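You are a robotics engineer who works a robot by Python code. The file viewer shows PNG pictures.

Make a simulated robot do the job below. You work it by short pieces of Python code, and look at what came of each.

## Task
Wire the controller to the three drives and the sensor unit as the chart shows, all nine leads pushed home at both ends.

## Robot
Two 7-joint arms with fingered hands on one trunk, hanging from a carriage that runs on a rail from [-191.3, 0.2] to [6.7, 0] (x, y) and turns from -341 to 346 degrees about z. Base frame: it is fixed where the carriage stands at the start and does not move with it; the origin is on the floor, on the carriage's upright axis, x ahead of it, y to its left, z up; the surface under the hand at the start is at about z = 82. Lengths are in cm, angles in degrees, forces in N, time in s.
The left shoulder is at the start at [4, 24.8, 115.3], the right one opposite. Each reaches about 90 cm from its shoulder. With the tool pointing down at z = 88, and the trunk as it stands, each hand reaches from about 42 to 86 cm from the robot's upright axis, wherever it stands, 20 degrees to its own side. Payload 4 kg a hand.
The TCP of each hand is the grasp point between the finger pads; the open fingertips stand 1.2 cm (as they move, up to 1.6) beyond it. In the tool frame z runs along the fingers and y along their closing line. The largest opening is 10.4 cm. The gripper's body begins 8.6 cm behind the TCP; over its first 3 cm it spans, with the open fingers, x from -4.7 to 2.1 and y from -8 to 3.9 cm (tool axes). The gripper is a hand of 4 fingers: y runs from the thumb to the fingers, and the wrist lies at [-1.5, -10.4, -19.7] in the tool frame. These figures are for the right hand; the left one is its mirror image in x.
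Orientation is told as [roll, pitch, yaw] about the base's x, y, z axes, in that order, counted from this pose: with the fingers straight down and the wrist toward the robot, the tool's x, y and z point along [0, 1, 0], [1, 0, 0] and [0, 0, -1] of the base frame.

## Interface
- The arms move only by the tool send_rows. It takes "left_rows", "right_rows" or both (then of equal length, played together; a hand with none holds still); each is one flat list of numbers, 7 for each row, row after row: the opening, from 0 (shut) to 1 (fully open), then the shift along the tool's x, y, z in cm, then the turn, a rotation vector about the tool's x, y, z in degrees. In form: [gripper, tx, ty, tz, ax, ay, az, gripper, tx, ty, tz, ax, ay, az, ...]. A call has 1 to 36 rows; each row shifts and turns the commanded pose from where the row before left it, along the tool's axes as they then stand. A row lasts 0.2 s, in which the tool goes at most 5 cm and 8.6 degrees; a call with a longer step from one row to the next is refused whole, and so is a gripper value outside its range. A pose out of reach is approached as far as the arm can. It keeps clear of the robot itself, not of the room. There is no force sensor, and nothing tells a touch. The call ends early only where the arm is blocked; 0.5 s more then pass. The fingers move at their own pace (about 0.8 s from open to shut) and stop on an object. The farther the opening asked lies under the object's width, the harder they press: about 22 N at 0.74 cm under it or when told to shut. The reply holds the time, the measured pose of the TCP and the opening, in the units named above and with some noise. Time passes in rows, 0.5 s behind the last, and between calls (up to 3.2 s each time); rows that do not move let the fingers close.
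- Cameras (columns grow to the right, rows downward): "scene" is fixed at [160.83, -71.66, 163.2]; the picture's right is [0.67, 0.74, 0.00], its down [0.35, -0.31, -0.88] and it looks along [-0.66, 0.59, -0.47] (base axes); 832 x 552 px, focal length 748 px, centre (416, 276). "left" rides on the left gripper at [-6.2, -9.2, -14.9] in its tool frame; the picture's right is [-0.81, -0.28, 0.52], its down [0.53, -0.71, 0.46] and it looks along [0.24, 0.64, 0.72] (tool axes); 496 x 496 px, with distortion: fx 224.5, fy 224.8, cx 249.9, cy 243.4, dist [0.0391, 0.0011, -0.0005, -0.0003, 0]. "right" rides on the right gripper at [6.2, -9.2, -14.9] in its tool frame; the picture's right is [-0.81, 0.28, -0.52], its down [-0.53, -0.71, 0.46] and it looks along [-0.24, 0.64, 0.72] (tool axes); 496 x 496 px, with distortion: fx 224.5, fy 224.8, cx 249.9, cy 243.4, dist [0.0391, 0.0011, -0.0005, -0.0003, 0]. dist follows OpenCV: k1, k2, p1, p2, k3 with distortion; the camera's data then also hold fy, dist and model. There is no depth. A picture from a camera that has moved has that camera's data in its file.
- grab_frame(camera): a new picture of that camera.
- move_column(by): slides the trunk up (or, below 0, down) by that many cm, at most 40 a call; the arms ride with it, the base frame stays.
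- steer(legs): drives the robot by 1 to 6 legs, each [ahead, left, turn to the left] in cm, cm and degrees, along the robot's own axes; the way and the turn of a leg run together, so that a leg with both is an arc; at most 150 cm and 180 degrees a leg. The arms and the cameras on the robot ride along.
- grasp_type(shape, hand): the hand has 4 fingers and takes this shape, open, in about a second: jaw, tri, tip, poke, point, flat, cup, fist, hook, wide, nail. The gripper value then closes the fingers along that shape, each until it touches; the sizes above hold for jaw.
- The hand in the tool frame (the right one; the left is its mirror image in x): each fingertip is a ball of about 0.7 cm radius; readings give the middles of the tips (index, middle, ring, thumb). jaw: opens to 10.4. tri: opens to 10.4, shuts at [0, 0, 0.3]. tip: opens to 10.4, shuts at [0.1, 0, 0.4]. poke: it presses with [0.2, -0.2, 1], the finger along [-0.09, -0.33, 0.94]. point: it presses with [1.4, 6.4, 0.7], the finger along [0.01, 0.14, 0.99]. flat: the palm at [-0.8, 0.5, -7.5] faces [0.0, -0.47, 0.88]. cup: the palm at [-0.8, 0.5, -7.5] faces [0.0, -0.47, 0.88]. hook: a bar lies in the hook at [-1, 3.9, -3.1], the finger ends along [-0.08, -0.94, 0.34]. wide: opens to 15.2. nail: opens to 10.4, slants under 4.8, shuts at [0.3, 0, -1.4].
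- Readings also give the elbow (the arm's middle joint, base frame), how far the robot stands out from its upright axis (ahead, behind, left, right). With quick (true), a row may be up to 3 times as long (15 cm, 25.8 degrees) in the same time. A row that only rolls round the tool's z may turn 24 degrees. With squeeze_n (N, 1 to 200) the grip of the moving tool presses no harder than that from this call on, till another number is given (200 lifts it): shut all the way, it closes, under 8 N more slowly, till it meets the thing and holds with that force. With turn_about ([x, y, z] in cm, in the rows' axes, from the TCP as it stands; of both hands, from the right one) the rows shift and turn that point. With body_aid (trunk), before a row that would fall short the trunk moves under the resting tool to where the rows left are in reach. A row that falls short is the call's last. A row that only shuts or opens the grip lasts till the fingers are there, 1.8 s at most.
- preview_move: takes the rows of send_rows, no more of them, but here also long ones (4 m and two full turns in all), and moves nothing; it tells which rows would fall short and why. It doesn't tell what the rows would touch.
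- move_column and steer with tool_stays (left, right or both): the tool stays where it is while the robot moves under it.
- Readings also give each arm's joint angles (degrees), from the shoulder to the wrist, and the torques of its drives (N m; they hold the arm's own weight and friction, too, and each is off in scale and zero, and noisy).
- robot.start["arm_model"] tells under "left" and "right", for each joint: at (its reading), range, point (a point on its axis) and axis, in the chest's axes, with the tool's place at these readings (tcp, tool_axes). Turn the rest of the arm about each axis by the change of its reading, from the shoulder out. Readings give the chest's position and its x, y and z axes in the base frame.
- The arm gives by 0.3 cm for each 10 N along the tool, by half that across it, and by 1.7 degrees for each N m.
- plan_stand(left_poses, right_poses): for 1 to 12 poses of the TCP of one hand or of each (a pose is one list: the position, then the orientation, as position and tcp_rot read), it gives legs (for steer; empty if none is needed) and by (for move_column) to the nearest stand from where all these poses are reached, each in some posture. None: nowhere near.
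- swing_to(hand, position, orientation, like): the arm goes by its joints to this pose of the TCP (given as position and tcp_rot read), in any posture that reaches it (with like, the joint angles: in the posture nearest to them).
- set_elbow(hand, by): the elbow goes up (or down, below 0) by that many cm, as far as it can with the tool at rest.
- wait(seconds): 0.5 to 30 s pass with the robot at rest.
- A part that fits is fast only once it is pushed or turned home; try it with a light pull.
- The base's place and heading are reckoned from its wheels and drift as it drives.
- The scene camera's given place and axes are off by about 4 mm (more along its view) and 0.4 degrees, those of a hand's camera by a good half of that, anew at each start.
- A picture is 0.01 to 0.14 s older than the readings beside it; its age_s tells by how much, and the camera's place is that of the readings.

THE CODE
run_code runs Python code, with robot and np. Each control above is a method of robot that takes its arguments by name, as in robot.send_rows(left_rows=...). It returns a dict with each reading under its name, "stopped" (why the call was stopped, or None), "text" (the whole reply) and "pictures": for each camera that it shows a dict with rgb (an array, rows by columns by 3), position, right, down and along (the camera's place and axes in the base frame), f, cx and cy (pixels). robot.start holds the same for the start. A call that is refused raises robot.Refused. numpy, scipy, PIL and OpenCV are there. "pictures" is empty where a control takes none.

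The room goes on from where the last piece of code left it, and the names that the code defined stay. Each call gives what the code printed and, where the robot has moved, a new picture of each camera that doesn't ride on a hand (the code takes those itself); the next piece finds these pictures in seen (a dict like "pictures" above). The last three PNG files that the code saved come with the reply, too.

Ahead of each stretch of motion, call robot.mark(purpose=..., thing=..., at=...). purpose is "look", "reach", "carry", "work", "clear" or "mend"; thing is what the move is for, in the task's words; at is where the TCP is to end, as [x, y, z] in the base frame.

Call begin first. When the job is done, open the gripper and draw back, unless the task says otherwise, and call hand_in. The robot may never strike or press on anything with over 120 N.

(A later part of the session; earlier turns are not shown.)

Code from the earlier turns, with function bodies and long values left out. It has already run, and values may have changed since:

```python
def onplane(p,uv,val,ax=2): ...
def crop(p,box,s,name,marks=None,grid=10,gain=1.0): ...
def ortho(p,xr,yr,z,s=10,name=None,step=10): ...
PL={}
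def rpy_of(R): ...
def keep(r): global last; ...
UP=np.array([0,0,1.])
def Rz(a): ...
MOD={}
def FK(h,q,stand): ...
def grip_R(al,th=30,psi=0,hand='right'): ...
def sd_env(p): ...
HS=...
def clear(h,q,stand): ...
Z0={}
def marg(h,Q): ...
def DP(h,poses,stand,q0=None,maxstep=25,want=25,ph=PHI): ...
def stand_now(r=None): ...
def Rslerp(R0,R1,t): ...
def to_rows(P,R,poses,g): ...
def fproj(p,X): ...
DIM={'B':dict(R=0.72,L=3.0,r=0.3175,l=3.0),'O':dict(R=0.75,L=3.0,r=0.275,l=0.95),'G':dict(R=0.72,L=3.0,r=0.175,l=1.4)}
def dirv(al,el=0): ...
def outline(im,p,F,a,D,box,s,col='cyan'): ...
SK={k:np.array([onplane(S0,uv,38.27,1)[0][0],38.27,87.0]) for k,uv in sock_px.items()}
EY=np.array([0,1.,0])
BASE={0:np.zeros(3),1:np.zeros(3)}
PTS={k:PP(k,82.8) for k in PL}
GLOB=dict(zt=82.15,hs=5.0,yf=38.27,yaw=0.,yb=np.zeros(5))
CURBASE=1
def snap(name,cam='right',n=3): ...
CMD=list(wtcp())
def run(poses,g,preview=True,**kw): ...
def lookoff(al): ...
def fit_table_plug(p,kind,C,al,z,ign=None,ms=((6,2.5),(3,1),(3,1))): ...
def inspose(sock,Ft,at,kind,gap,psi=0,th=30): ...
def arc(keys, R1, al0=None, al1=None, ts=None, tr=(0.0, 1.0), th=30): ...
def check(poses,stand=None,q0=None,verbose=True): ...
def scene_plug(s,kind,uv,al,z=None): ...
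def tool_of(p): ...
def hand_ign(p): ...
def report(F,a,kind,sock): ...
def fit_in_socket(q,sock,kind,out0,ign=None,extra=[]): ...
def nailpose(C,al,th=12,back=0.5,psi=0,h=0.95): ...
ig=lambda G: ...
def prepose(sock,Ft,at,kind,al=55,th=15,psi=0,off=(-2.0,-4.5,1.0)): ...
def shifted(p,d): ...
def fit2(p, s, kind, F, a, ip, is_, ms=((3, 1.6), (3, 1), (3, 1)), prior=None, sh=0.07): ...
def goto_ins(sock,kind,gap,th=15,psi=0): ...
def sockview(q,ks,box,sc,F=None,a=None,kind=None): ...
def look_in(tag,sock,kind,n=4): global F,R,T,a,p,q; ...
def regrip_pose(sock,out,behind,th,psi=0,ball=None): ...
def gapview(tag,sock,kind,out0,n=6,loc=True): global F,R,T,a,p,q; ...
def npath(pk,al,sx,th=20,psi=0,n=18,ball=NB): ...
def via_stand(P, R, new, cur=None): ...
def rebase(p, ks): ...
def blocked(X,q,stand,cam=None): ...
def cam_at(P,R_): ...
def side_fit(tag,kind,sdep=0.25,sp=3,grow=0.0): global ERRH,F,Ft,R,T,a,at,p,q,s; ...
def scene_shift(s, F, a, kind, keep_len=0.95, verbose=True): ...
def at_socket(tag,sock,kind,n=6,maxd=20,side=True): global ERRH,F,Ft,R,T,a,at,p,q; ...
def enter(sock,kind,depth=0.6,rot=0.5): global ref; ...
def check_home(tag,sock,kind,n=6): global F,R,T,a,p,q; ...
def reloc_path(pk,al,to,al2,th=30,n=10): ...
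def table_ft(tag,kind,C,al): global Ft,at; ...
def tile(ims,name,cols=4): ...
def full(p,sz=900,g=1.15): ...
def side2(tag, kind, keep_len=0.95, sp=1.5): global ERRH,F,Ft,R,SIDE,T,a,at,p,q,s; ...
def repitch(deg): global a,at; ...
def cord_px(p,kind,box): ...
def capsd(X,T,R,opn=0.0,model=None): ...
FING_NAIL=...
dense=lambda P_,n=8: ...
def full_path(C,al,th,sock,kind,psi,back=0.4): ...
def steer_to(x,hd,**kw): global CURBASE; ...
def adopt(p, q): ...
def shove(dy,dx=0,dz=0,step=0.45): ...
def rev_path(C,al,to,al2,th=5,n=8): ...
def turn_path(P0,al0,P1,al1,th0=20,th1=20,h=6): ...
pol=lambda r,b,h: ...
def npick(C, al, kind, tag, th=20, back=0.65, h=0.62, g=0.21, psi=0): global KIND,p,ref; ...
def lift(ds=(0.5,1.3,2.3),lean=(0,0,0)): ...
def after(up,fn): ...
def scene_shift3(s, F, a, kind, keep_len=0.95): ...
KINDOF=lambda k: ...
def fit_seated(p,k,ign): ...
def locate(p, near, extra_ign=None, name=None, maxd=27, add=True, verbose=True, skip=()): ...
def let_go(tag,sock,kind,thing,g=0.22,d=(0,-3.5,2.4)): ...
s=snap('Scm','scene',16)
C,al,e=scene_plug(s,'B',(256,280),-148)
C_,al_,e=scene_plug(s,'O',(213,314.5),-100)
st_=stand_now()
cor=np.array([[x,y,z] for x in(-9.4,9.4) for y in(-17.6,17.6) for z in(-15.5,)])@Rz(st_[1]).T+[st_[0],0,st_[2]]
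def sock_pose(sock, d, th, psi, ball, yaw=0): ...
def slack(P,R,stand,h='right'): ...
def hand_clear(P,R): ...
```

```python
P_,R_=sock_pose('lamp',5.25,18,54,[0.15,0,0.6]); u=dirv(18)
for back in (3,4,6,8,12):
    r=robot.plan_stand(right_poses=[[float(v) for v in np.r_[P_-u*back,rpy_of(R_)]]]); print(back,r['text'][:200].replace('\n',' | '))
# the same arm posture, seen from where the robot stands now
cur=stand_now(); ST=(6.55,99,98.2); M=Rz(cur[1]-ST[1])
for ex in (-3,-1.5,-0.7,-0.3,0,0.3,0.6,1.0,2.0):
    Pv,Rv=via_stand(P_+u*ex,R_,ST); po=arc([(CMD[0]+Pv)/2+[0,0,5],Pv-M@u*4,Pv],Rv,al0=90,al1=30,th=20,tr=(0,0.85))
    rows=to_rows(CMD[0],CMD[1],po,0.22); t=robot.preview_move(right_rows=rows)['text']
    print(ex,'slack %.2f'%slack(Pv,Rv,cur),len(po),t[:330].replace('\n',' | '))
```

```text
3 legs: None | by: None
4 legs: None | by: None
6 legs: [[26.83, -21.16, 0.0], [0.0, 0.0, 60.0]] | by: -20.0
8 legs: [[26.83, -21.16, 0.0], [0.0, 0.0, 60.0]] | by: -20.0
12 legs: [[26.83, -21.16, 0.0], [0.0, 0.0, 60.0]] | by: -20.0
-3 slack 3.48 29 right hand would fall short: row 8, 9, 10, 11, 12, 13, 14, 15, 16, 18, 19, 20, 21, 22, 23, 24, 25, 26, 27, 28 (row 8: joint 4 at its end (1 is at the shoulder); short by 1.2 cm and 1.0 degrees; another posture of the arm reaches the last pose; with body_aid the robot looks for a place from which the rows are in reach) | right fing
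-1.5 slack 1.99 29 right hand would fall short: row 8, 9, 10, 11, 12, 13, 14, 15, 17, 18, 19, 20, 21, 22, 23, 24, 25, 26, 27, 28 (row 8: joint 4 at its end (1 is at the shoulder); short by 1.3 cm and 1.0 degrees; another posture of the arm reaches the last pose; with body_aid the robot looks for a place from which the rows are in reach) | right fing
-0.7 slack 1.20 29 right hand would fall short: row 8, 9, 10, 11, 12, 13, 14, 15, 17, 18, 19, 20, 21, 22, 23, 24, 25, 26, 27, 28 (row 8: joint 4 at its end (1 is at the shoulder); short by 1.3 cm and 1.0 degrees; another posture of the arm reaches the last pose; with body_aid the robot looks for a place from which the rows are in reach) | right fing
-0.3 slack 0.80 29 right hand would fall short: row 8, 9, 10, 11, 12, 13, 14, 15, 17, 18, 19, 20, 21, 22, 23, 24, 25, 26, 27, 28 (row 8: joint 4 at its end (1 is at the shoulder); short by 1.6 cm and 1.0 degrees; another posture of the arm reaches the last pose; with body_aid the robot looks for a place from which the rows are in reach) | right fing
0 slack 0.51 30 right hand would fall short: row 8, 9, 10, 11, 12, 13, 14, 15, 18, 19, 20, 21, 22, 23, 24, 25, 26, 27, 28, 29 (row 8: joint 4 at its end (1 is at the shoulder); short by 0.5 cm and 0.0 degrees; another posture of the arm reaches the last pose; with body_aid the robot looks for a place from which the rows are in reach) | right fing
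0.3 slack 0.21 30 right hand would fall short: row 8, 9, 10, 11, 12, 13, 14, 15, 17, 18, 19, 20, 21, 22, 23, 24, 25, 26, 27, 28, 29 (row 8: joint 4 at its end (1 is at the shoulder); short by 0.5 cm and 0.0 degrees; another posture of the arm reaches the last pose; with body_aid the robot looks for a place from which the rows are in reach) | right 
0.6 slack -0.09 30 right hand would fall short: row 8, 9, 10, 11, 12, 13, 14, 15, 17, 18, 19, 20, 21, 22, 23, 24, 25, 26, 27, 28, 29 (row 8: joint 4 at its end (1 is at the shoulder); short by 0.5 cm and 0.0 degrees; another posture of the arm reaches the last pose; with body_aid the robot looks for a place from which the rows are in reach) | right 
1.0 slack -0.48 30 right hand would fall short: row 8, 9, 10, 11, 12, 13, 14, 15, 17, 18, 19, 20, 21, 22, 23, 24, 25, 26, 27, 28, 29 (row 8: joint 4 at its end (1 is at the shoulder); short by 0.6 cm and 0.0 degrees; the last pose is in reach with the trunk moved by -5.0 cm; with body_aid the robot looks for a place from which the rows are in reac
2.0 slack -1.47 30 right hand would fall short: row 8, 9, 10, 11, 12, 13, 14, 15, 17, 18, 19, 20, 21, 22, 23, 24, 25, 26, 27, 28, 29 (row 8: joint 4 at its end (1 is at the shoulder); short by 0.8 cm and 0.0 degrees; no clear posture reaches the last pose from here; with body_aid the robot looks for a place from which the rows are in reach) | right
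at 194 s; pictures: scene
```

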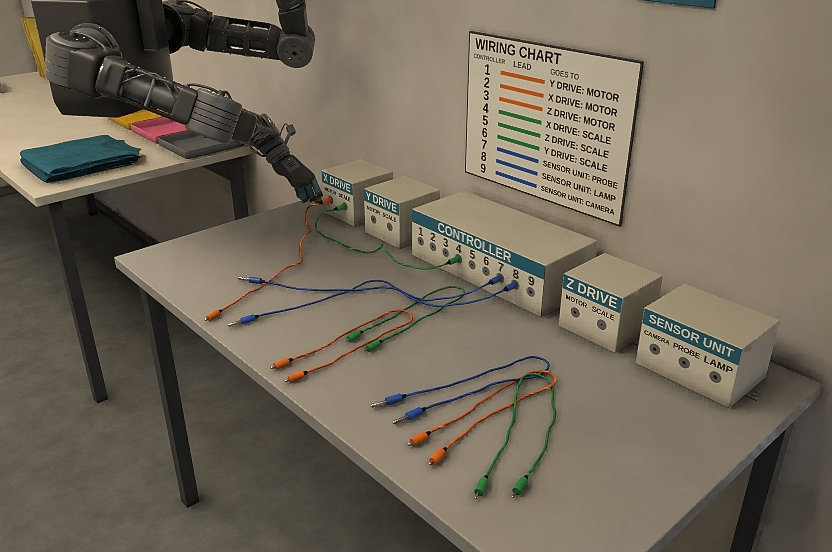

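```python
uu=P_-(Rz(ST[1])@np.array([4,-24.83,0])+[ST[0],0,ST[2]]); uu/=np.linalg.norm(uu)
for ex in (-1.5,-0.7,-0.3,0,0.25,0.5,0.8):
    Pv,Rv=via_stand(P_+uu*ex,R_,ST); Pn=Pv-M@uu*18
    po=arc([(CMD[0]+Pn)/2+[-3,-3,8],Pn],Rv,al0=90,al1=30,th=20)
    po+=[(Pv-M@uu*d,Rv) for d in (14,10,7,4.5,3,2,1.2,0.6,0.2,0)]
    rows=to_rows(CMD[0],CMD[1],po,0.22); t=robot.preview_move(right_rows=rows)['text']
    print(ex,'slack %.2f'%slack(Pv,Rv,cur),len(po),t[:260].replace('\n',' | '))
```

```text
-1.5 slack 2.01 36 right hand would fall short: row 7, 8, 9, 10, 11, 12, 13, 14, 15, 16, 17, 18, 23, 24, 25, 27, 28, 30 (row 7: joint 4 at its end (1 is at the shoulder); short by 1.8 cm and 1.0 degrees; another posture of the arm reaches the last pose; with body_aid the robot l
-0.7 slack 1.21 36 right hand would fall short: row 7, 8, 9, 10, 11, 12, 13, 14, 15, 16, 17, 22, 23, 24, 25, 27, 28, 30 (row 7: joint 4 at its end (1 is at the shoulder); short by 2.0 cm and 1.0 degrees; another posture of the arm reaches the last pose; with body_aid the robot l
-0.3 slack 0.81 36 right hand would fall short: row 7, 8, 9, 10, 11, 12, 13, 14, 15, 16, 17, 22, 23, 24, 25, 27, 28, 30 (row 7: joint 4 at its end (1 is at the shoulder); short by 2.1 cm and 1.0 degrees; another posture of the arm reaches the last pose; with body_aid the robot l
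0 slack 0.51 36 right hand would fall short: row 7, 8, 9, 10, 11, 12, 13, 14, 15, 16, 17, 22, 23, 24, 25, 27, 28, 30 (row 7: joint 4 at its end (1 is at the shoulder); short by 2.2 cm and 1.0 degrees; another posture of the arm reaches the last pose; with body_aid the robot l
0.25 slack 0.26 36 right hand would fall short: row 7, 8, 9, 10, 11, 12, 13, 14, 15, 16, 17, 22, 23, 24, 25, 27, 28, 30 (row 7: joint 4 at its end (1 is at the shoulder); short by 2.2 cm and 1.0 degrees; another posture of the arm reaches the last pose; with body_aid the robot l
0.5 slack 0.01 36 right hand would fall short: row 7, 8, 9, 10, 11, 12, 13, 14, 15, 16, 17, 22, 23, 24, 25, 27, 28, 30 (row 7: joint 4 at its end (1 is at the shoulder); short by 2.3 cm and 1.0 degrees; another posture of the arm reaches the last pose; with body_aid the robot l
0.8 slack -0.29 36 right hand would fall short: row 7, 8, 9, 10, 11, 12, 13, 14, 15, 16, 17, 22, 23, 24, 25, 27, 28, 30 (row 7: joint 4 at its end (1 is at the shoulder); short by 2.3 cm and 1.0 degrees; the last pose is in reach with the trunk moved by -5.0 cm; with body_aid th
at 194 s; pictures: scene
```

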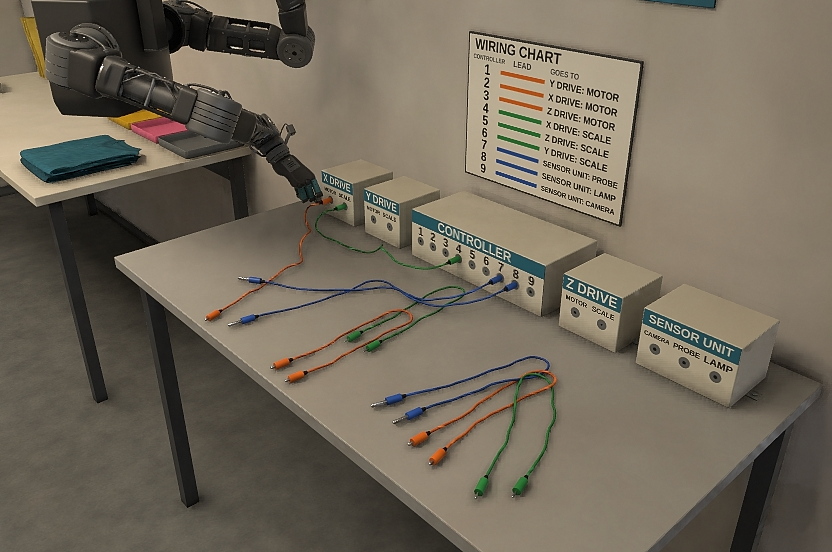

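```python
s=snap('S200','scene',8)
full(s,1660).save('a.png')
ortho(s,(0,128),(-18,42),82.4,s=14,name='b.png')
print(last['text'])
```

```text
time: 194.2
left_position: [1.36, 22.77, 163.96]
left_tcp_rot: [-58.1, -71.1, 19.8]
left_gripper_width: 10.38
left_shape: jaw
left_fingertips: [[-0.63, 5.85, 0.31], [1.14, 5.95, 0.42], [2.79, 5.96, -0.02], [0.0, -5.93, 0.2]]
left_joint angles: [73.8, 14.4, -15.1, 121.4, 61.5, -52.2, 41.6]
left_joint torques: [15.39, -0.61, 3.3, -0.86, -0.43, 0.77, 0.12]
left_elbow: [-19.93, 47.08, 123.98]
right_position: [3.76, 32.64, 87.99]
right_tcp_rot: [16.6, -0.3, -0.5]
right_gripper_width: 2.42
right_shape: nail
right_fingertips: [[0.2, 1.84, -1.42], [-0.91, -0.39, -4.73], [-2.55, -0.67, -5.61], [0.32, -1.87, -1.49]]
right_joint angles: [73.3, 6.1, -112.2, 98.4, -146.3, 90.9, -30.4]
right_joint torques: [14.02, -2.29, 6.95, 1.22, -0.51, 0.19, 0.0]
right_elbow: [15.24, 1.56, 119.71]
right joints allow a turn about the tool's z of: [270.0, -50.0]
trunk travel left (down, up): [-42.2, 34.1]
robot x, y, heading: [-27.82, -0.11, 38.2]
stands out: [49.8, 9.4, 38.7, 31.9]
chest position: [-27.86, 0.08, 130.12]
chest axes: [[0.7863, 0.6178, 0.0], [-0.6178, 0.7863, 0.0], [0.0, 0.0, 1.0]]
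at 194 s; pictures: a.png, b.png
```

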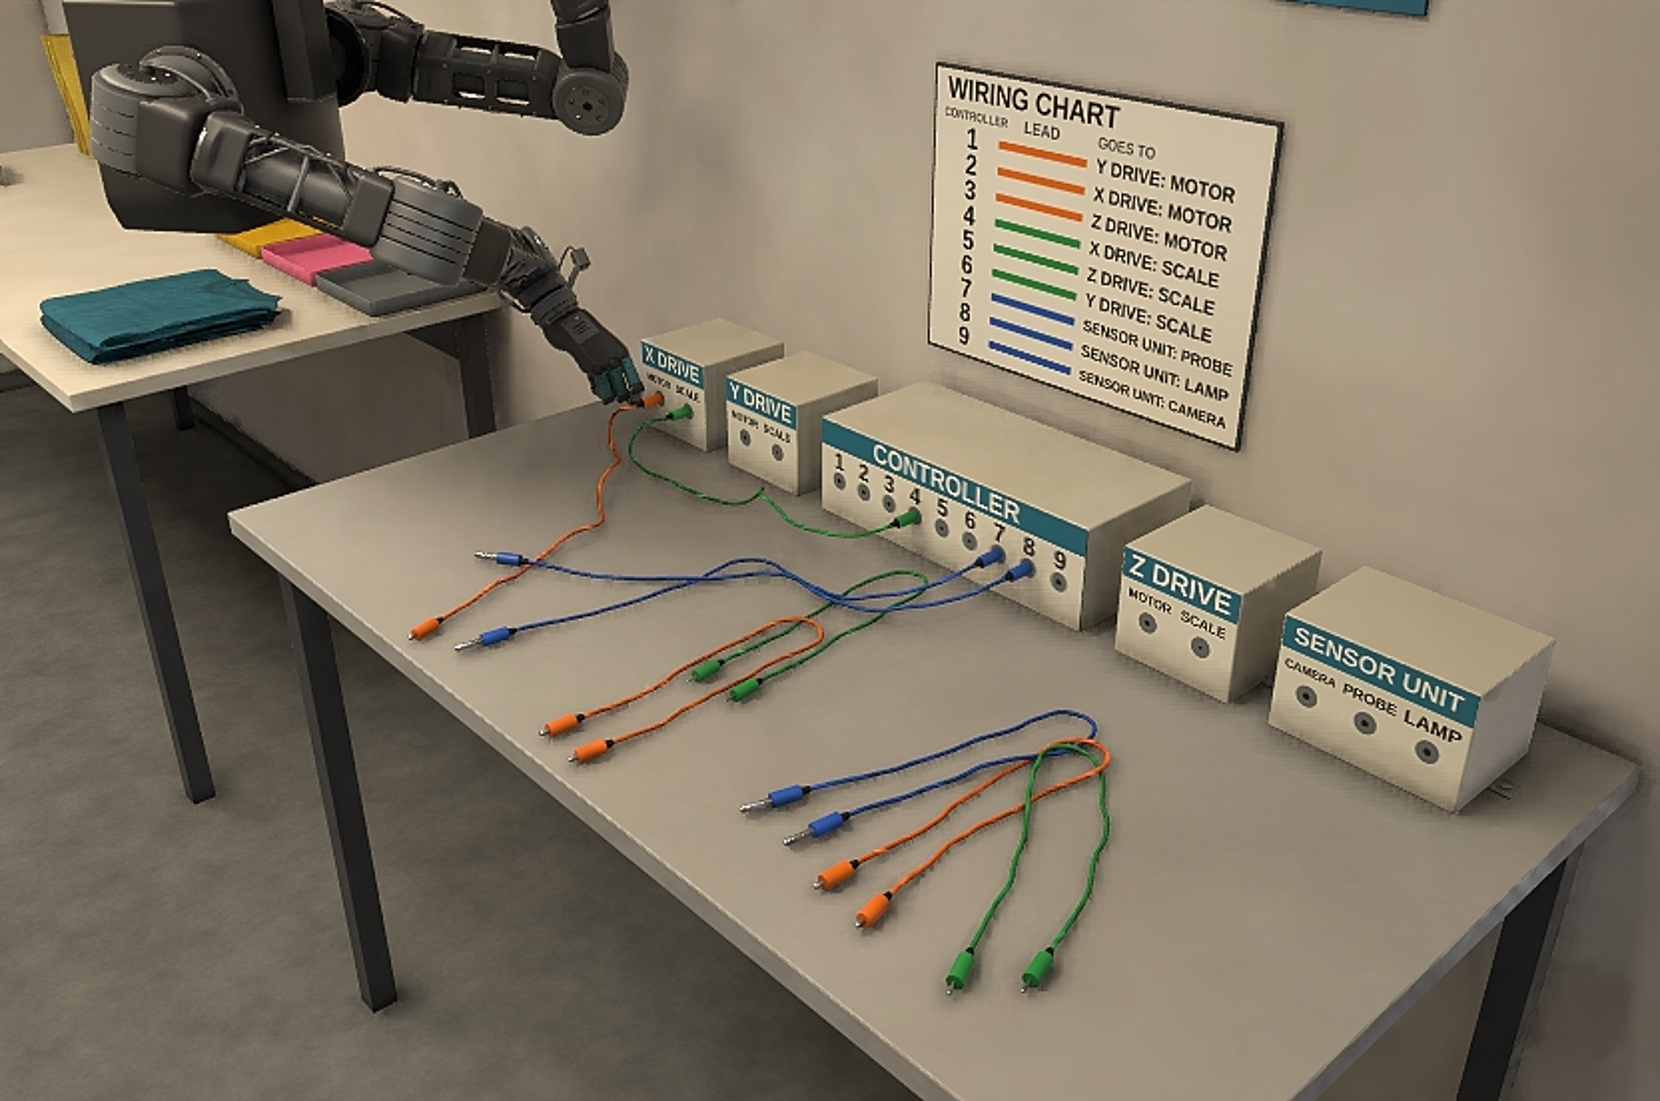

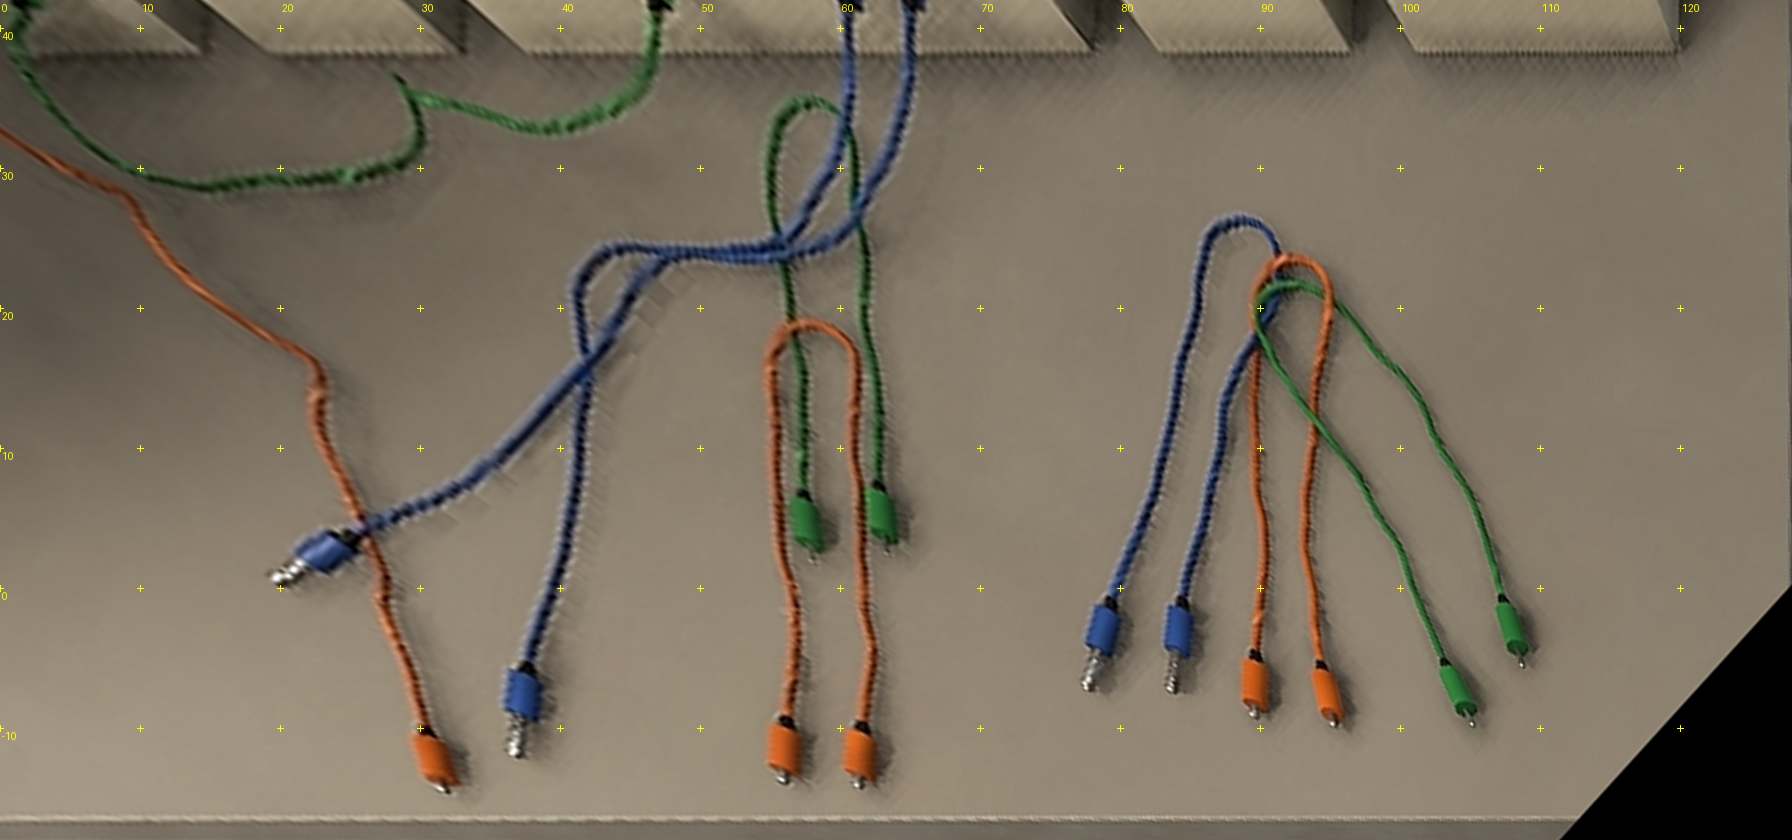

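```python
C,al,e=fit_table_plug(s,'B',PTS['B1a'],-148,82.39,ms=((4,2),(3,1))); print(C,al,e)
for alg in (-148,-140,-135):
    Pk,Rk=nailpose(C,alg,20,back=0.35,h=0.62); Pl=Pk+lookoff(alg)+UP*2.5
    po=arc([CMD[0]+[2,-6,5],(CMD[0]+Pl)/2+UP*8,Pl],Rk,al0=90,al1=alg,tr=(0.08,1.0),th=20)
    print(alg,len(po)); check(po+[(Pk,Rk)])
    print(robot.preview_move(right_rows=to_rows(CMD[0],CMD[1],po[:35]+[(Pk,Rk)],0.21))['text'][:300])
```

```text
[23.4   2.62 82.39] -147.8184088176185 7.224623535237811
-148 31
n 32 cost 691 margin 18 clear arm/hand/trunk [11.45  0.08 13.56] other arm 14.4 end q [  74.   53. -118.   76.  -38.   55.   94.]
every row is in reach
right fingertips at the last pose, as now bent (base frame): [[22.6, 4.6, 82.2], [25.6, 3.8, 84.9], [27.3, 4.5, 85.2], [24.5, 1.4, 82.3]]
-140 30
n 31 cost 674 margin 18 clear arm/hand/trunk [11.45  0.08 13.58] other arm 14.5 end q [  73.   51. -117.   73.  -40.   61.   90.]
every row is in reach
right fingertips at the last pose, as now bent (base frame): [[22.4, 4.5, 82.2], [25.5, 4.1, 84.9], [27.1, 5.1, 85.2], [24.7, 1.6, 82.3]]
-135 30
n 31 cost 663 margin 18 clear arm/hand/trunk [11.45  0.08 13.59] other arm 14.6 end q [  73.   49. -116.   72.  -42.   64.   88.]
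every row is in reach
right fingertips at the last pose, as now bent (base frame): [[22.2, 4.4, 82.2], [25.3, 4.3, 84.9], [26.8, 5.4, 85.2], [24.8, 1.7, 82.3]]
at 194 s; pictures: scene
```

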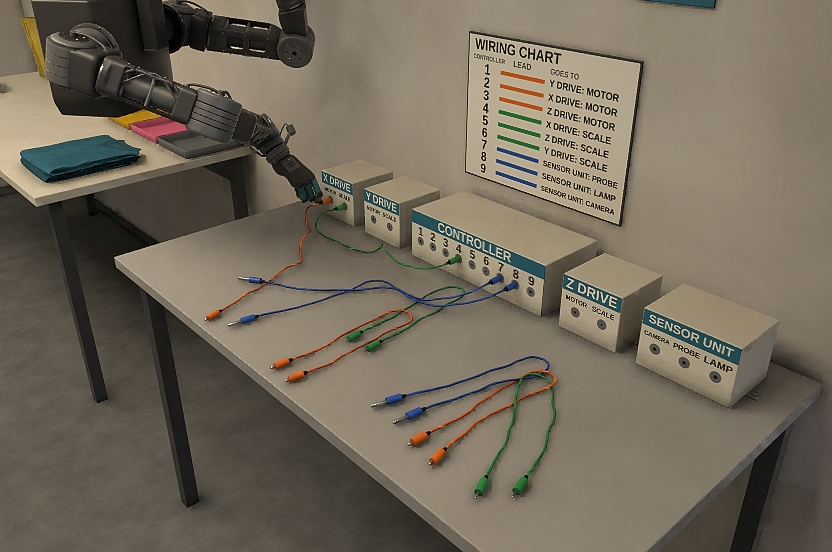

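```python
alg=-148
Pk,Rk=nailpose(C,alg,20,back=0.35,h=0.62); Pl=Pk+lookoff(alg)+UP*2.5
po=arc([CMD[0]+[2,-6,5],(CMD[0]+Pl)/2+UP*8,Pl],Rk,al0=90,al1=alg,tr=(0.08,1.0),th=20)
robot.mark(purpose='reach',thing='free plug of the blue lead from controller 8',at=[float(v) for v in Pk])
r=run(po,0.21)
p=snap('R200',n=5); T,R=tool_of(p); ERR=T-CMD[0]
C1,al1,e=fit_table_plug(p,'B',C,al,82.39,hand_ign(p)); print('ERR',ERR,C1,al1,e)
c=np.round(fproj(p,C1)[0]); box=(c[0]-70,c[1]-60,c[0]+70,c[1]+60); im=crop(p,box,7,None,gain=1.3); outline(im,p,C1+dirv(al1)*1.375,dirv(al1),DIM['B'],box,7)
tile([im,full(p,840)],'a.png',2)
```

```text
t 200.9 cmd [26.76  3.06 87.01] err [ 0.04  0.08 -0.08] [-0.17 -0.11 -0.01] w 2.17 q [75.6, 57.1, -109.6, 77.0, -43.9, 64.2, 100.4] chest [-27.83, 0.07, 129.91]
ERR [ 0.08  0.1  -0.  ] [23.44  2.67 82.39] -147.80833671865776 3.3308559120304237
at 201 s; pictures: scene, a.png
```

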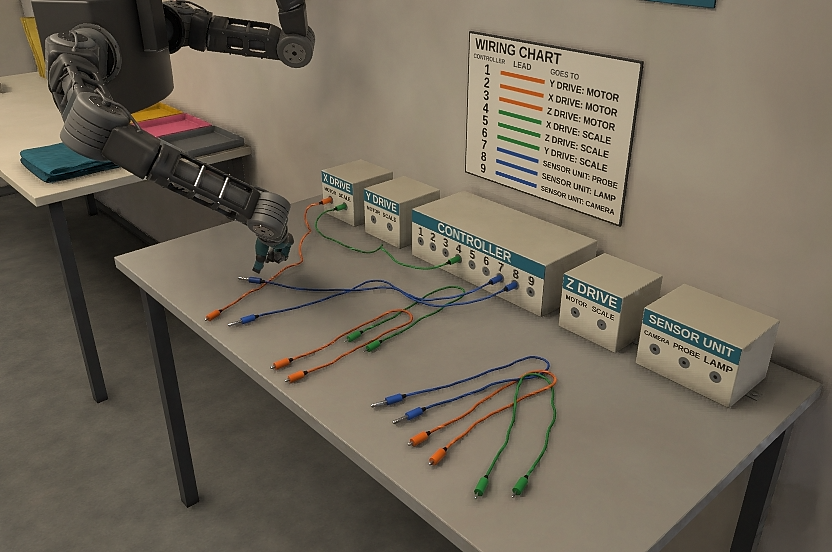

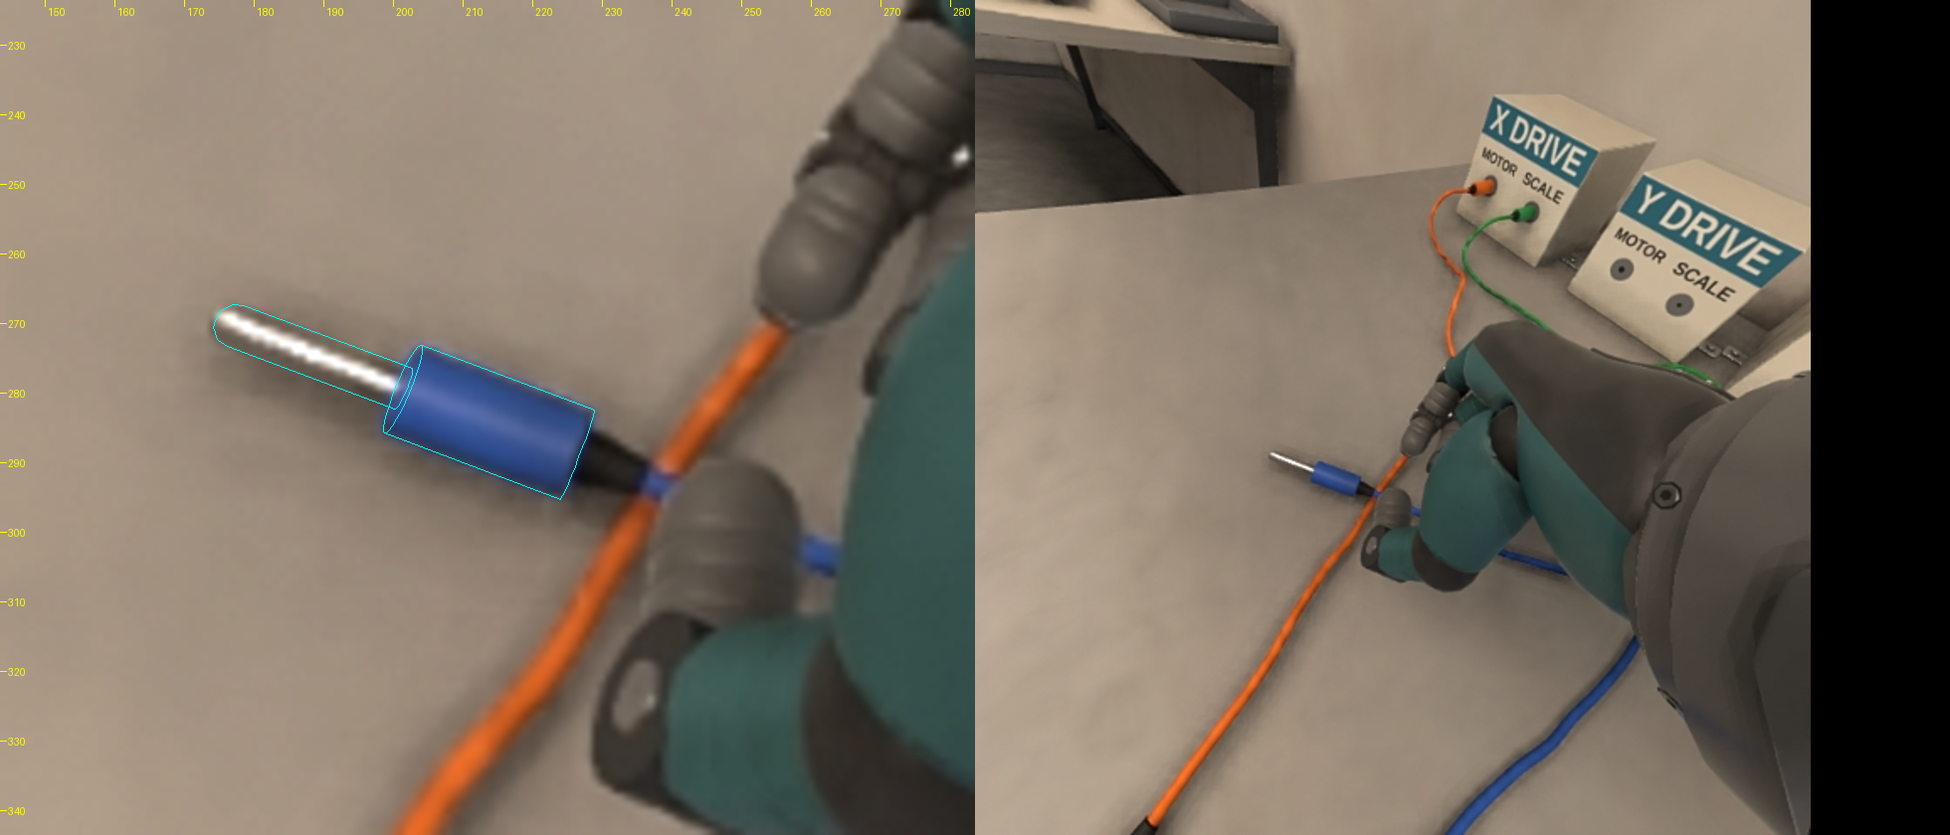

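```python
uv=np.array([[255,272],[246,283],[238,294],[231,305],[224,318],[214,331],[204,343],[190,361]],float)
Xc=onplane(p,uv,81.93); print(Xc, (Xc-C1)@dirv(al1), (Xc-C1)@np.cross(dirv(al1),UP))
Xd=np.vstack([a_+(b_-a_)*t for a_,b_ in zip(Xc[:-1],Xc[1:]) for t in np.linspace(0,1,5)])
for back in (0.25,0.45,0.65):
    Pk,Rk=nailpose(C1,al1,20,back=back,h=0.62)
    print(back,(capsd(Xd,Pk+UP*0.25,Rk,0.65,FING_NAIL)-0.22).round(2),(capsd(Xd,Pk+UP*0.25,Rk,0.0,FING_NAIL)-0.22).round(2))
```

```text
[[24.67  7.53 81.93]
 [25.13  5.76 81.93]
 [25.62  4.22 81.93]
 [26.13  2.89 81.93]
 [26.75  1.55 81.93]
 [27.15  0.1  81.93]
 [27.45 -1.18 81.93]
 [27.9  -2.85 81.93]] [-3.63 -3.08 -2.67 -2.39 -2.2  -1.77 -1.34 -0.84] [ 3.46  1.71  0.15 -1.24 -2.71 -4.15 -5.39 -7.05]
0.25 [1.98 2.42 3.22 0.63 0.63 1.69 1.24 0.91 1.36 0.81] [1.82 2.24 3.08 0.79 0.79 1.7  1.24 0.91 1.36 0.81]
0.45 [1.79 2.24 3.09 0.49 0.49 1.69 1.15 1.   1.28 0.89] [1.63 2.06 2.95 0.64 0.64 1.69 1.15 1.   1.28 0.89]
0.65 [1.6  2.06 2.97 0.36 0.36 1.7  1.08 1.1  1.21 0.98] [1.45 1.87 2.83 0.49 0.49 1.69 1.08 1.1  1.21 0.98]
at 201 s; pictures: none, as the robot has not moved
```

```python
st0=stand_now(); st1=(6.7,st0[1],st0[2]); st2=(6.7,99,st0[2]); st3=(6.7,99,98.5)
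Pk,Rk=nailpose(C1,al1,20,back=0.5,h=0.62)
def multi(seq,q0=None):
    poses=[via_stand(P,R_,st,st0) for P,R_,st in seq]
    r=DP('right',poses,st0,np.array(last['right_joint angles']) if q0 is None else q0)
    return r
for alw,psw in ((55,0),(55,20),(30,0)):
    W1=np.array([55,0,120.]); R1=grip_R(alw,20,psw)
    up=[(Pk+UP*d,Rk) for d in (0,1.3,2.3)]
    A=after(up,lambda:arc([Pk+[3,1,10],(Pk+W1)/2+[-1,0,5],W1],R1,al0=al1,al1=alw,tr=(0.05,1),th=20))
    seq=[(P,R_,st0) for P,R_ in up+A]; W1b=W1+[34.5,0,0]
    seq+=[(W1b,R1,(6.7,h,st0[2])) for h in np.linspace(st0[1],99,8)]
    Pp,Rp=prepose('probe',np.array([2,-0.1,-0.35]),np.array([np.cos(np.radians(20)),0,np.sin(np.radians(20))]),'B',al=65,th=20,psi=35)
    W2=Pp+UP*(st0[2]-98.5)
    seq+=[(W1b+(W2-W1b)*t,Rslerp(R1,Rp,t),st2) for t in np.linspace(0,1,8)]
    Pi,Ri=inspose('probe',np.array([2,-0.1,-0.35]),np.array([np.cos(np.radians(20)),0,np.sin(np.radians(20))]),'B',0.8,35,20)
    seq+=[(Pp+(Pi-Pp)*t,Rslerp(Rp,Ri,t),st3) for t in np.linspace(0,1,5)]+[(Pi+EY*2.2,Ri,st3)]
    r=multi(seq); print(alw,psw,len(A),None if r is None else r[0],'slack',slack(Pp,Rp,st3),slack(Pi+EY*2.2,Ri,st3),Pp)
    if r: 
        for i in (0,10,20,len(A)+2,len(A)+10,len(A)+18,len(seq)-1): print('  ',np.round(r[1][i]),np.round(clear('right',r[1][i],seq[i][2]),1))
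```

```text
55 0 27 5038.9079002002745 slack 7.801644250476649 3.3867608403335225 [106.77  29.81  86.95]
   [  69.   55. -111.   76.  -43.   58.   97.] [11.4  0.1 21.4]
   [  95.   39. -127.   67.  -47.   96.   64.] [27.2 15.9 19.7]
   [ 113.   42. -128.   82.  -92.  106.   -3.] [37.  29.4 19.7]
   [ 100.   64.  -91.   84. -125.   83.  -80.] [41.  39.2 23. ]
   [ 139.  146.  -63.  102. -159.  104. -131.] [22.4 39.2 16.6]
   [  47.  112.  -78.   66. -147.   56.  -61.] [25.  20.9 24.6]
   [  40.  106.  -79.   47. -146.   18.  -66.] [ 5.8  0.4 25.3]
55 20 27 115863.00811162368 slack 7.801644250476649 3.3867608403335225 [106.77  29.81  86.95]
   [  69.   55. -111.   76.  -43.   58.   97.] [11.4  0.1 21.4]
   [  93.   37. -126.   61.  -44.  101.   60.] [26.2 15.8 19.4]
   [ 111.   32. -134.   73.  -90.  112.   -9.] [32.4 29.  18.2]
   [  88.   65.  -82.   94. -150.   88.  -76.] [41.  38.4 23.1]
   [ 96.  46.  83. 115. -45. -53. -40.] [21.7 38.4 22. ]
   [109.  45. 102.  66. -53.   2. -43.] [22.1 20.9 21.7]
   [ 96.  58. 100.  47. -33. -21. -57.] [ 5.5  0.3 23.6]
30 0 24 5231.682085171318 slack 7.801644250476649 3.3867608403335225 [106.77  29.81  86.95]
   [  69.   55. -111.   76.  -43.   58.   97.] [11.4  0.1 21.4]
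   [  97.   39. -127.   66.  -47.   98.   63.] [28.6 17.2 19.7]
   [ 114.   40. -129.   73.  -92.  107.  -10.] [39.5 32.3 19.2]
   [ 108.   54. -104.   76. -121.   95.  -57.] [41.  39.2 21.5]
   [ 123.  147.  -71.  102. -159.  110.  -96.] [27.5 39.2 16.5]
   [  47.  112.  -78.   66. -147.   56.  -61.] [25.  20.9 24.6]
   [  40.  106.  -79.   47. -146.   18.  -66.] [ 5.8  0.4 25.3]
at 201 s; pictures: none, as the robot has not moved
```

```python
Fn=np.array([2,-0.1,-0.35]); an=np.array([np.cos(np.radians(20)),0,np.sin(np.radians(20))])
def plan(W1,alw,psw,hd,psi=35,zc=98.5,verbose=False):
    st2=(6.7,hd,st0[2]); st3=(6.7,hd,zc); W1=np.array(W1,float); R1=grip_R(alw,20,psw)
    up=[(Pk+UP*d,Rk) for d in (0,1.3,2.3)]
    A=after(up,lambda:arc([Pk+[3,1,10],(Pk+W1)/2+[-1,0,5],W1],R1,al0=al1,al1=alw,tr=(0.05,1),th=20))
    seq=[(P,R_,st0) for P,R_ in up+A]; W1b=W1+[34.5,0,0]
    seq+=[(W1b,R1,(6.7,h,st0[2])) for h in np.linspace(st0[1],hd,10)]
    Pp,Rp=prepose('probe',Fn,an,'B',al=65,th=20,psi=psi); W2=Pp+UP*(st0[2]-zc)
    seq+=[(W1b+(W2-W1b)*t,Rslerp(R1,Rp,t),st2) for t in np.linspace(0,1,10)]
    Pi,Ri=inspose('probe',Fn,an,'B',0.8,psi,20)
    seq+=[(Pp+(Pi-Pp)*t,Rslerp(Rp,Ri,t),st3) for t in np.linspace(0,1,5)]+[(Pi+EY*2.2,Ri,st3)]
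    r=multi(seq)
    if r is None: return None
    if verbose:
        for i in (0,10,20,len(A)+2,len(A)+7,len(A)+12,len(A)+17,len(A)+22,len(seq)-1): print('  ',np.round(r[1][i]),np.round(clear('right',r[1][i],seq[i][2]),1))
    return r[0],marg('right',r[1]).min(),len(A)
for W1 in ([61,2,120],[60,8,116],[58,14,114],[60,8,110]):
    for alw in (10,35,60):
        for psw in (0,20):
            print(W1,alw,psw,[ (lambda x: None if x is None else (round(x[0]),round(x[1])))(plan(W1,alw,psw,hd)) for hd in (90,99)])
```

```text
[61, 2, 120] 10 0 [(4336, 0), (4339, 0)]
[61, 2, 120] 10 20 [None, None]
[61, 2, 120] 35 0 [(3286, 3), (3516, 2)]
[61, 2, 120] 35 20 [(88036, 0), (88113, 0)]
[61, 2, 120] 60 0 [(3008, 6), (4041, 2)]
[61, 2, 120] 60 20 [(6439, 0), (89348, 0)]
[60, 8, 116] 10 0 [None, None]
[60, 8, 116] 10 20 [None, None]
[60, 8, 116] 35 0 [(2823, 3), (3709, 3)]
[60, 8, 116] 35 20 [None, None]
[60, 8, 116] 60 0 [(3371, 6), (3341, 1)]
[60, 8, 116] 60 20 [(4754, 0), (5751, 0)]
[58, 14, 114] 10 0 [None, None]
[58, 14, 114] 10 20 [None, None]
[58, 14, 114] 35 0 [(2743, 3), (3010, 3)]
[58, 14, 114] 35 20 [None, None]
[58, 14, 114] 60 0 [(2576, 7), (3048, 2)]
[58, 14, 114] 60 20 [(89655, 0), (90706, 0)]
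[60, 8, 110] 10 0 [None, None]
[60, 8, 110] 10 20 [None, None]
[60, 8, 110] 35 0 [(2359, 5), (3223, 5)]
[60, 8, 110] 35 20 [None, None]
[60, 8, 110] 60 0 [(2962, 8), (3102, 1)]
[60, 8, 110] 60 20 [(4776, 0), (4593, 0)]
at 201 s; pictures: none, as the robot has not moved
```

```python
q_=np.array(last['right_joint angles']); p_,A_,pts_,axs_=FK('right',q_,st0); print('axis 7 in the tool',A_.T@axs_[6],'axis6',A_.T@axs_[5])
def binds(Q):
    lo,hi=MOD['right']['rng'].T; m=np.minimum(Q-lo,hi-Q); m[:,3]=99; i,j=np.unravel_index(m.argmin(),m.shape); return 'j%d@%d:%.0f'%(j+1,i,m.min())
def plan2(Wb,alw,psw,h1,hd=99,psi=35,zc=98.5,verbose=False,th=20):
    st1=(6.7,h1,st0[2]); st2=(6.7,hd,st0[2]); st3=(6.7,hd,zc); Wb=np.array(Wb,float); Rb=grip_R(alw,th,psw)
    W1,R1=via_stand(Wb,Rb,st1,st0)
    if slack(W1,R1,st0)<2.5: return 'far'
    up=[(Pk+UP*d,Rk) for d in (0,1.3,2.3)]
    A=after(up,lambda:arc([Pk+[3,1,10],(Pk+W1)/2+[-1,0,5],W1],R1,al0=al1,al1=alw-h1+st0[1],tr=(0.05,1),th=20))
    seq=[(P,R_,st0) for P,R_ in up+A]
    seq+=[(Wb,Rb,(6.7,h,st0[2])) for h in np.linspace(h1,hd,10)]
    Pp,Rp=prepose('probe',Fn,an,'B',al=65,th=20,psi=psi); W2=Pp+UP*(st0[2]-zc)
    seq+=[(Wb+(W2-Wb)*t,Rslerp(Rb,Rp,t),st2) for t in np.linspace(0,1,10)]
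    Pi,Ri=inspose('probe',Fn,an,'B',0.8,psi,20)
    seq+=[(Pp+(Pi-Pp)*t,Rslerp(Rp,Ri,t),st3) for t in np.linspace(0,1,5)]+[(Pi+EY*2.2,Ri,st3)]
    r=multi(seq)
    if r is None: return None
    if verbose:
        print(W1,len(A))
        for i in (0,10,20,len(A)+2,len(A)+7,len(A)+12,len(A)+17,len(A)+22,len(seq)-1): print('  ',i,np.round(r[1][i]),np.round(clear('right',r[1][i],seq[i][2]),1),FK('right',r[1][i],seq[i][2])[2][3].round(0))
    return '%d %s'%(r[0],binds(r[1]))
for Wb in ([95,18,114],[96,22,112],[97,12,112]):
    for alw in (40,70,95):
        for psw in (-20,0,20):
            print(Wb,alw,psw,[plan2(Wb,alw,psw,h1) for h1 in (45,55)])
```

```text
axis 7 in the tool [-0.   0.6  0.8] axis6 [ 0.18  0.79 -0.59]
[95, 18, 114] 40 -20 ['far', '1616 j6@14:14']
[95, 18, 114] 40 0 ['far', '2294 j6@15:6']
[95, 18, 114] 40 20 [None, '86328 j2@0:0']
[95, 18, 114] 70 -20 ['far', '1805 j2@39:14']
[95, 18, 114] 70 0 ['2665 j6@16:6', '2473 j2@40:8']
[95, 18, 114] 70 20 ['4636 j6@17:1', '4099 j6@16:0']
[95, 18, 114] 95 -20 ['far', 'far']
[95, 18, 114] 95 0 ['2961 j2@43:6', '2846 j2@42:6']
[95, 18, 114] 95 20 ['4417 j6@16:1', '4371 j2@42:0']
[96, 22, 112] 40 -20 ['far', 'far']
[96, 22, 112] 40 0 ['far', '2245 j6@14:5']
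[96, 22, 112] 40 20 ['far', None]
[96, 22, 112] 70 -20 ['far', 'far']
[96, 22, 112] 70 0 ['2537 j6@15:5', '2299 j6@15:7']
[96, 22, 112] 70 20 [None, '3677 j6@17:0']
[96, 22, 112] 95 -20 ['far', 'far']
[96, 22, 112] 95 0 ['far', '3526 j6@15:9']
[96, 22, 112] 95 20 ['3989 j6@16:1', '3632 j6@16:2']
[97, 12, 112] 40 -20 ['far', '1866 j2@35:11']
[97, 12, 112] 40 0 ['3009 j6@15:6', '86107 j2@0:0']
[97, 12, 112] 40 20 [None, '3707 j6@17:0']
[97, 12, 112] 70 -20 ['far', '2027 j2@39:12']
[97, 12, 112] 70 0 ['3006 j2@41:3', '3018 j2@40:3']
[97, 12, 112] 70 20 ['4522 j6@16:0', '4304 j6@15:1']
[97, 12, 112] 95 -20 ['far', 'far']
[97, 12, 112] 95 0 ['3495 j2@44:3', '3435 j2@42:3']
[97, 12, 112] 95 20 ['89381 j2@23:0', '87987 j2@0:0']
at 201 s; pictures: none, as the robot has not moved
```

```python
for Wb in ([95,18,116],[94,22,115],[95,20,118]):
    for alw in (45,60):
        for psw in (-20,-30):
            print(Wb,alw,psw,[plan2(Wb,alw,psw,h1) for h1 in (56,62)])
print(plan2([95,18,116],50,-20,57,verbose=True))
```

```text
[95, 18, 116] 45 -20 ['1759 j6@14:14', '1849 j6@16:12']
[95, 18, 116] 45 -30 ['1598 j5@51:14', '1650 j5@50:14']
[95, 18, 116] 60 -20 ['1719 j6@14:14', '1878 j6@14:13']
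[95, 18, 116] 60 -30 ['far', '1683 j5@52:14']
[94, 22, 115] 45 -20 ['2179 j3@31:6', '2366 j6@14:13']
[94, 22, 115] 45 -30 ['1813 j5@51:13', '86716 j2@0:0']
[94, 22, 115] 60 -20 ['1646 j6@14:13', '1645 j6@15:13']
[94, 22, 115] 60 -30 ['far', '1545 j5@52:14']
[95, 20, 118] 45 -20 ['1889 j6@14:12', '86339 j2@0:0']
[95, 20, 118] 45 -30 ['1642 j5@51:14', '86683 j2@0:0']
[95, 20, 118] 60 -20 ['1838 j6@14:13', '1842 j6@15:12']
[95, 20, 118] 60 -30 ['far', '2094 j5@52:14']
[ 61.56 -11.42 116.  ] 24
   0 [  69.   55. -111.   76.  -43.   58.   97.] [11.4  0.1 21.4] [ 21. -24. 121.]
   10 [  97.   44. -124.   70.  -55.   95.   66.] [29.2 16.5 20.4] [ 23. -18. 131.]
   20 [ 111.   61. -120.   79. -102.   95.  -16.] [41.  28.6 22.6] [ 21. -28. 135.]
   26 [  95.   63.  -87.   56. -111.   82.  -80.] [41.  34.2 22.9] [ 21. -28. 132.]
   31 [  83.   97.  -73.   73. -110.   84.  -79.] [41.  30.9 25.7] [ 63. -11. 131.]
   36 [  89.  132.  -80.   76. -108.   81.  -88.] [40.  30.9 20.9] [ 59.  -7. 131.]
   41 [  75.  125.  -81.   76. -123.   68.  -80.] [32.9 27.7 22.5] [ 61.  -3. 134.]
   46 [  40.  113.  -75.   66. -144.   54.  -59.] [25.  20.9 24.5] [ 62.   7. 138.]
   52 [  40.  106.  -79.   47. -146.   18.  -66.] [ 5.8  0.4 25.3] [ 63.   9. 103.]
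1809 j6@16:13
at 201 s; pictures: none, as the robot has not moved
```

```python
print(plan2([94,22,111],60,-25,57,verbose=True))
ok=npick(C1,al1,'B','201',back=0.55); print(ok)
```

```text
[ 61.9   -7.31 111.  ] 25
   0 [  69.   55. -111.   76.  -43.   58.   97.] [11.4  0.1 21.4] [ 21. -24. 121.]
   10 [  94.   43. -122.   71.  -57.   93.   68.] [27.7 14.8 20.3] [ 23. -17. 130.]
   20 [ 109.   58. -123.   81. -100.   87.  -11.] [38.5 24.  22.3] [ 22. -26. 134.]
   27 [  98.   58. -101.   48.  -94.   71.  -91.] [41.  28.9 22.3] [ 22. -25. 132.]
   32 [ 104.   93. -100.   68. -103.   76.  -88.] [38.1 25.  25.7] [ 64.  -9. 130.]
   37 [  95.  128.  -87.   72. -103.   77.  -97.] [38.1 25.  21.7] [ 60.  -5. 128.]
   42 [  75.  123.  -84.   74. -119.   63.  -84.] [32.2 24.4 22.9] [ 61.  -2. 134.]
   47 [  40.  113.  -75.   66. -144.   54.  -59.] [25.  20.9 24.5] [ 62.   7. 138.]
   53 [  40.  106.  -79.   47. -146.   18.  -66.] [ 5.8  0.4 25.3] [ 63.   9. 103.]
1496 j5@52:14
t 202.4 cmd [23.56  2.8  80.92] err [0.02 0.03 0.29] [-0.08 -0.05 -0.2 ] w 2.31 q [69.0, 54.6, -109.9, 76.5, -43.8, 57.7, 97.5] chest [-27.78, 0.02, 129.93]
on the table F [-0.84 -2.31 14.11] pinch behind the front 1.84 lateral 0.13 above 0.36, plug turned -1.4, rms 2.9
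shut 203.2 1.48 [ 0.3   1.35 -1.41] [ 0.42 -1.51 -1.49]
shut 204.0 1.05 [ 0.36  0.94 -1.54] [ 0.33 -1.36 -1.7 ]
on the table [ 2.   -0.   -0.54] [ 0.94 -0.02  0.34] 2.9
True
at 205 s; pictures: scene, b.png
```

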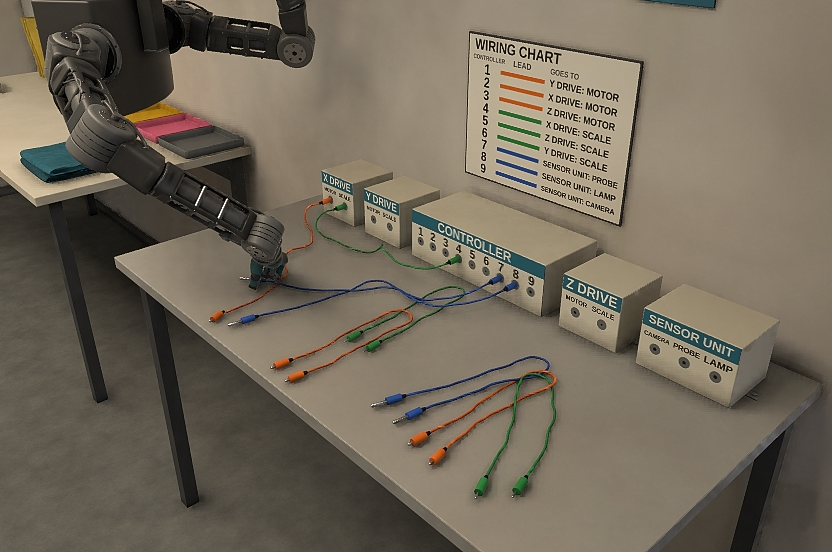

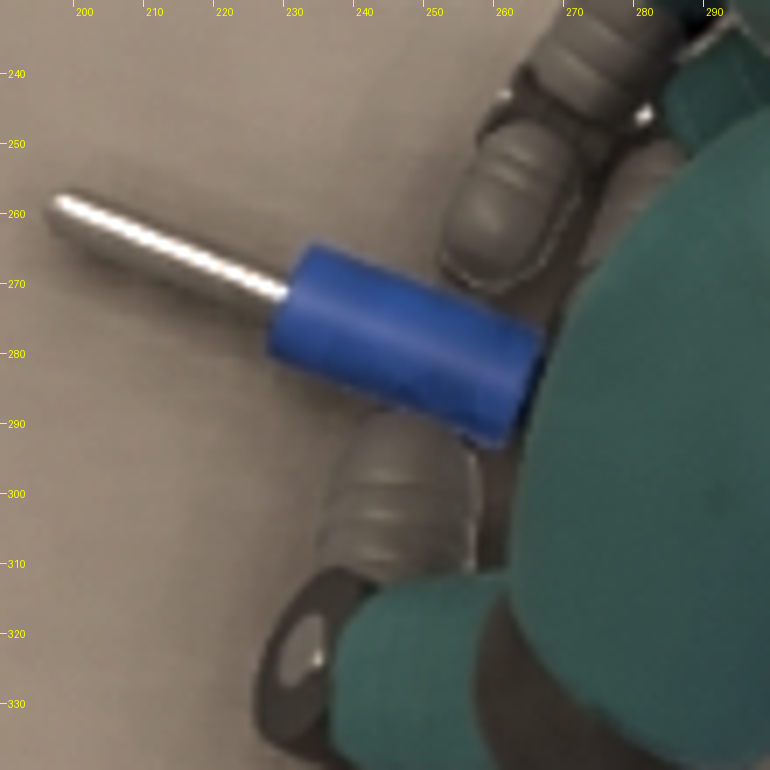

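```python
import linecache
ks=[k for k in linecache.cache if not k.endswith('.py') or 'piece' in k]
print(len(ks),ks[-5:])
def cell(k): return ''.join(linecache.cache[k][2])
hits=[k for k in ks if len(linecache.cache[k])>2 and 'lift(' in cell(k) and 'run(' in cell(k)]
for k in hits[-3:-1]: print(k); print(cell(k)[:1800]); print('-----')
```

```text
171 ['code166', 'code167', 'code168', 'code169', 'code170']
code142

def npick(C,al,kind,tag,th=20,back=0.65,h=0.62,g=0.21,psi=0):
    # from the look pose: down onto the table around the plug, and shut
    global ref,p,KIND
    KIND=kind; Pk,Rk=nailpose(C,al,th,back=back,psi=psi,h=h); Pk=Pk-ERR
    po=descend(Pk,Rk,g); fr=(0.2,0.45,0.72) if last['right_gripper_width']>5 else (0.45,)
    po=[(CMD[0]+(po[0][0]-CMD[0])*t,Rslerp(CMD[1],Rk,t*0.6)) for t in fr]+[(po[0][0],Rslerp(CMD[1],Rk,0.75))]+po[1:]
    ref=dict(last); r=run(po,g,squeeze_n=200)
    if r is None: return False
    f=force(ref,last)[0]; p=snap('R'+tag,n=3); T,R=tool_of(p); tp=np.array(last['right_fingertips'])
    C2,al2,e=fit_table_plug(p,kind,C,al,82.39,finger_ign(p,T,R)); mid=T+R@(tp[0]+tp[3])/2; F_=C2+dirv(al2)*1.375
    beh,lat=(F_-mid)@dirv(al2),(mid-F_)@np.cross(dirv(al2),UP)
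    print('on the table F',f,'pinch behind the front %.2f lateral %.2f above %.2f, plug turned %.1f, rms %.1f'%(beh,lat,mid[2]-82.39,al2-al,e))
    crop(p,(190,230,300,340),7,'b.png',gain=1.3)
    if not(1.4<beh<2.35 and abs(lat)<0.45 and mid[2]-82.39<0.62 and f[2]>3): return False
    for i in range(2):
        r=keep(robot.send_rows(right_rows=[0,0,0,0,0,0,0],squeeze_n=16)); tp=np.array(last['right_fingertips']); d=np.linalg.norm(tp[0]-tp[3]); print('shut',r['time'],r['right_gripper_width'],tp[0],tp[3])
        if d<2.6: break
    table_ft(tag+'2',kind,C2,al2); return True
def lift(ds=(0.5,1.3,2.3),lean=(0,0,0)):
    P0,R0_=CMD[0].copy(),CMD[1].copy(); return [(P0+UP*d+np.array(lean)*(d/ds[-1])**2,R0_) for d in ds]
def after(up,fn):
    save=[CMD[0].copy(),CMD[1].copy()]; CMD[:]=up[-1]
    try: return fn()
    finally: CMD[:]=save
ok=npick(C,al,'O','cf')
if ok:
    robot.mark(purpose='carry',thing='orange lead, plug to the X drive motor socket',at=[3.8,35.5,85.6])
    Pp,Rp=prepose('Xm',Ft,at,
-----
at 205 s; pictures: none, as the robot has not moved
```

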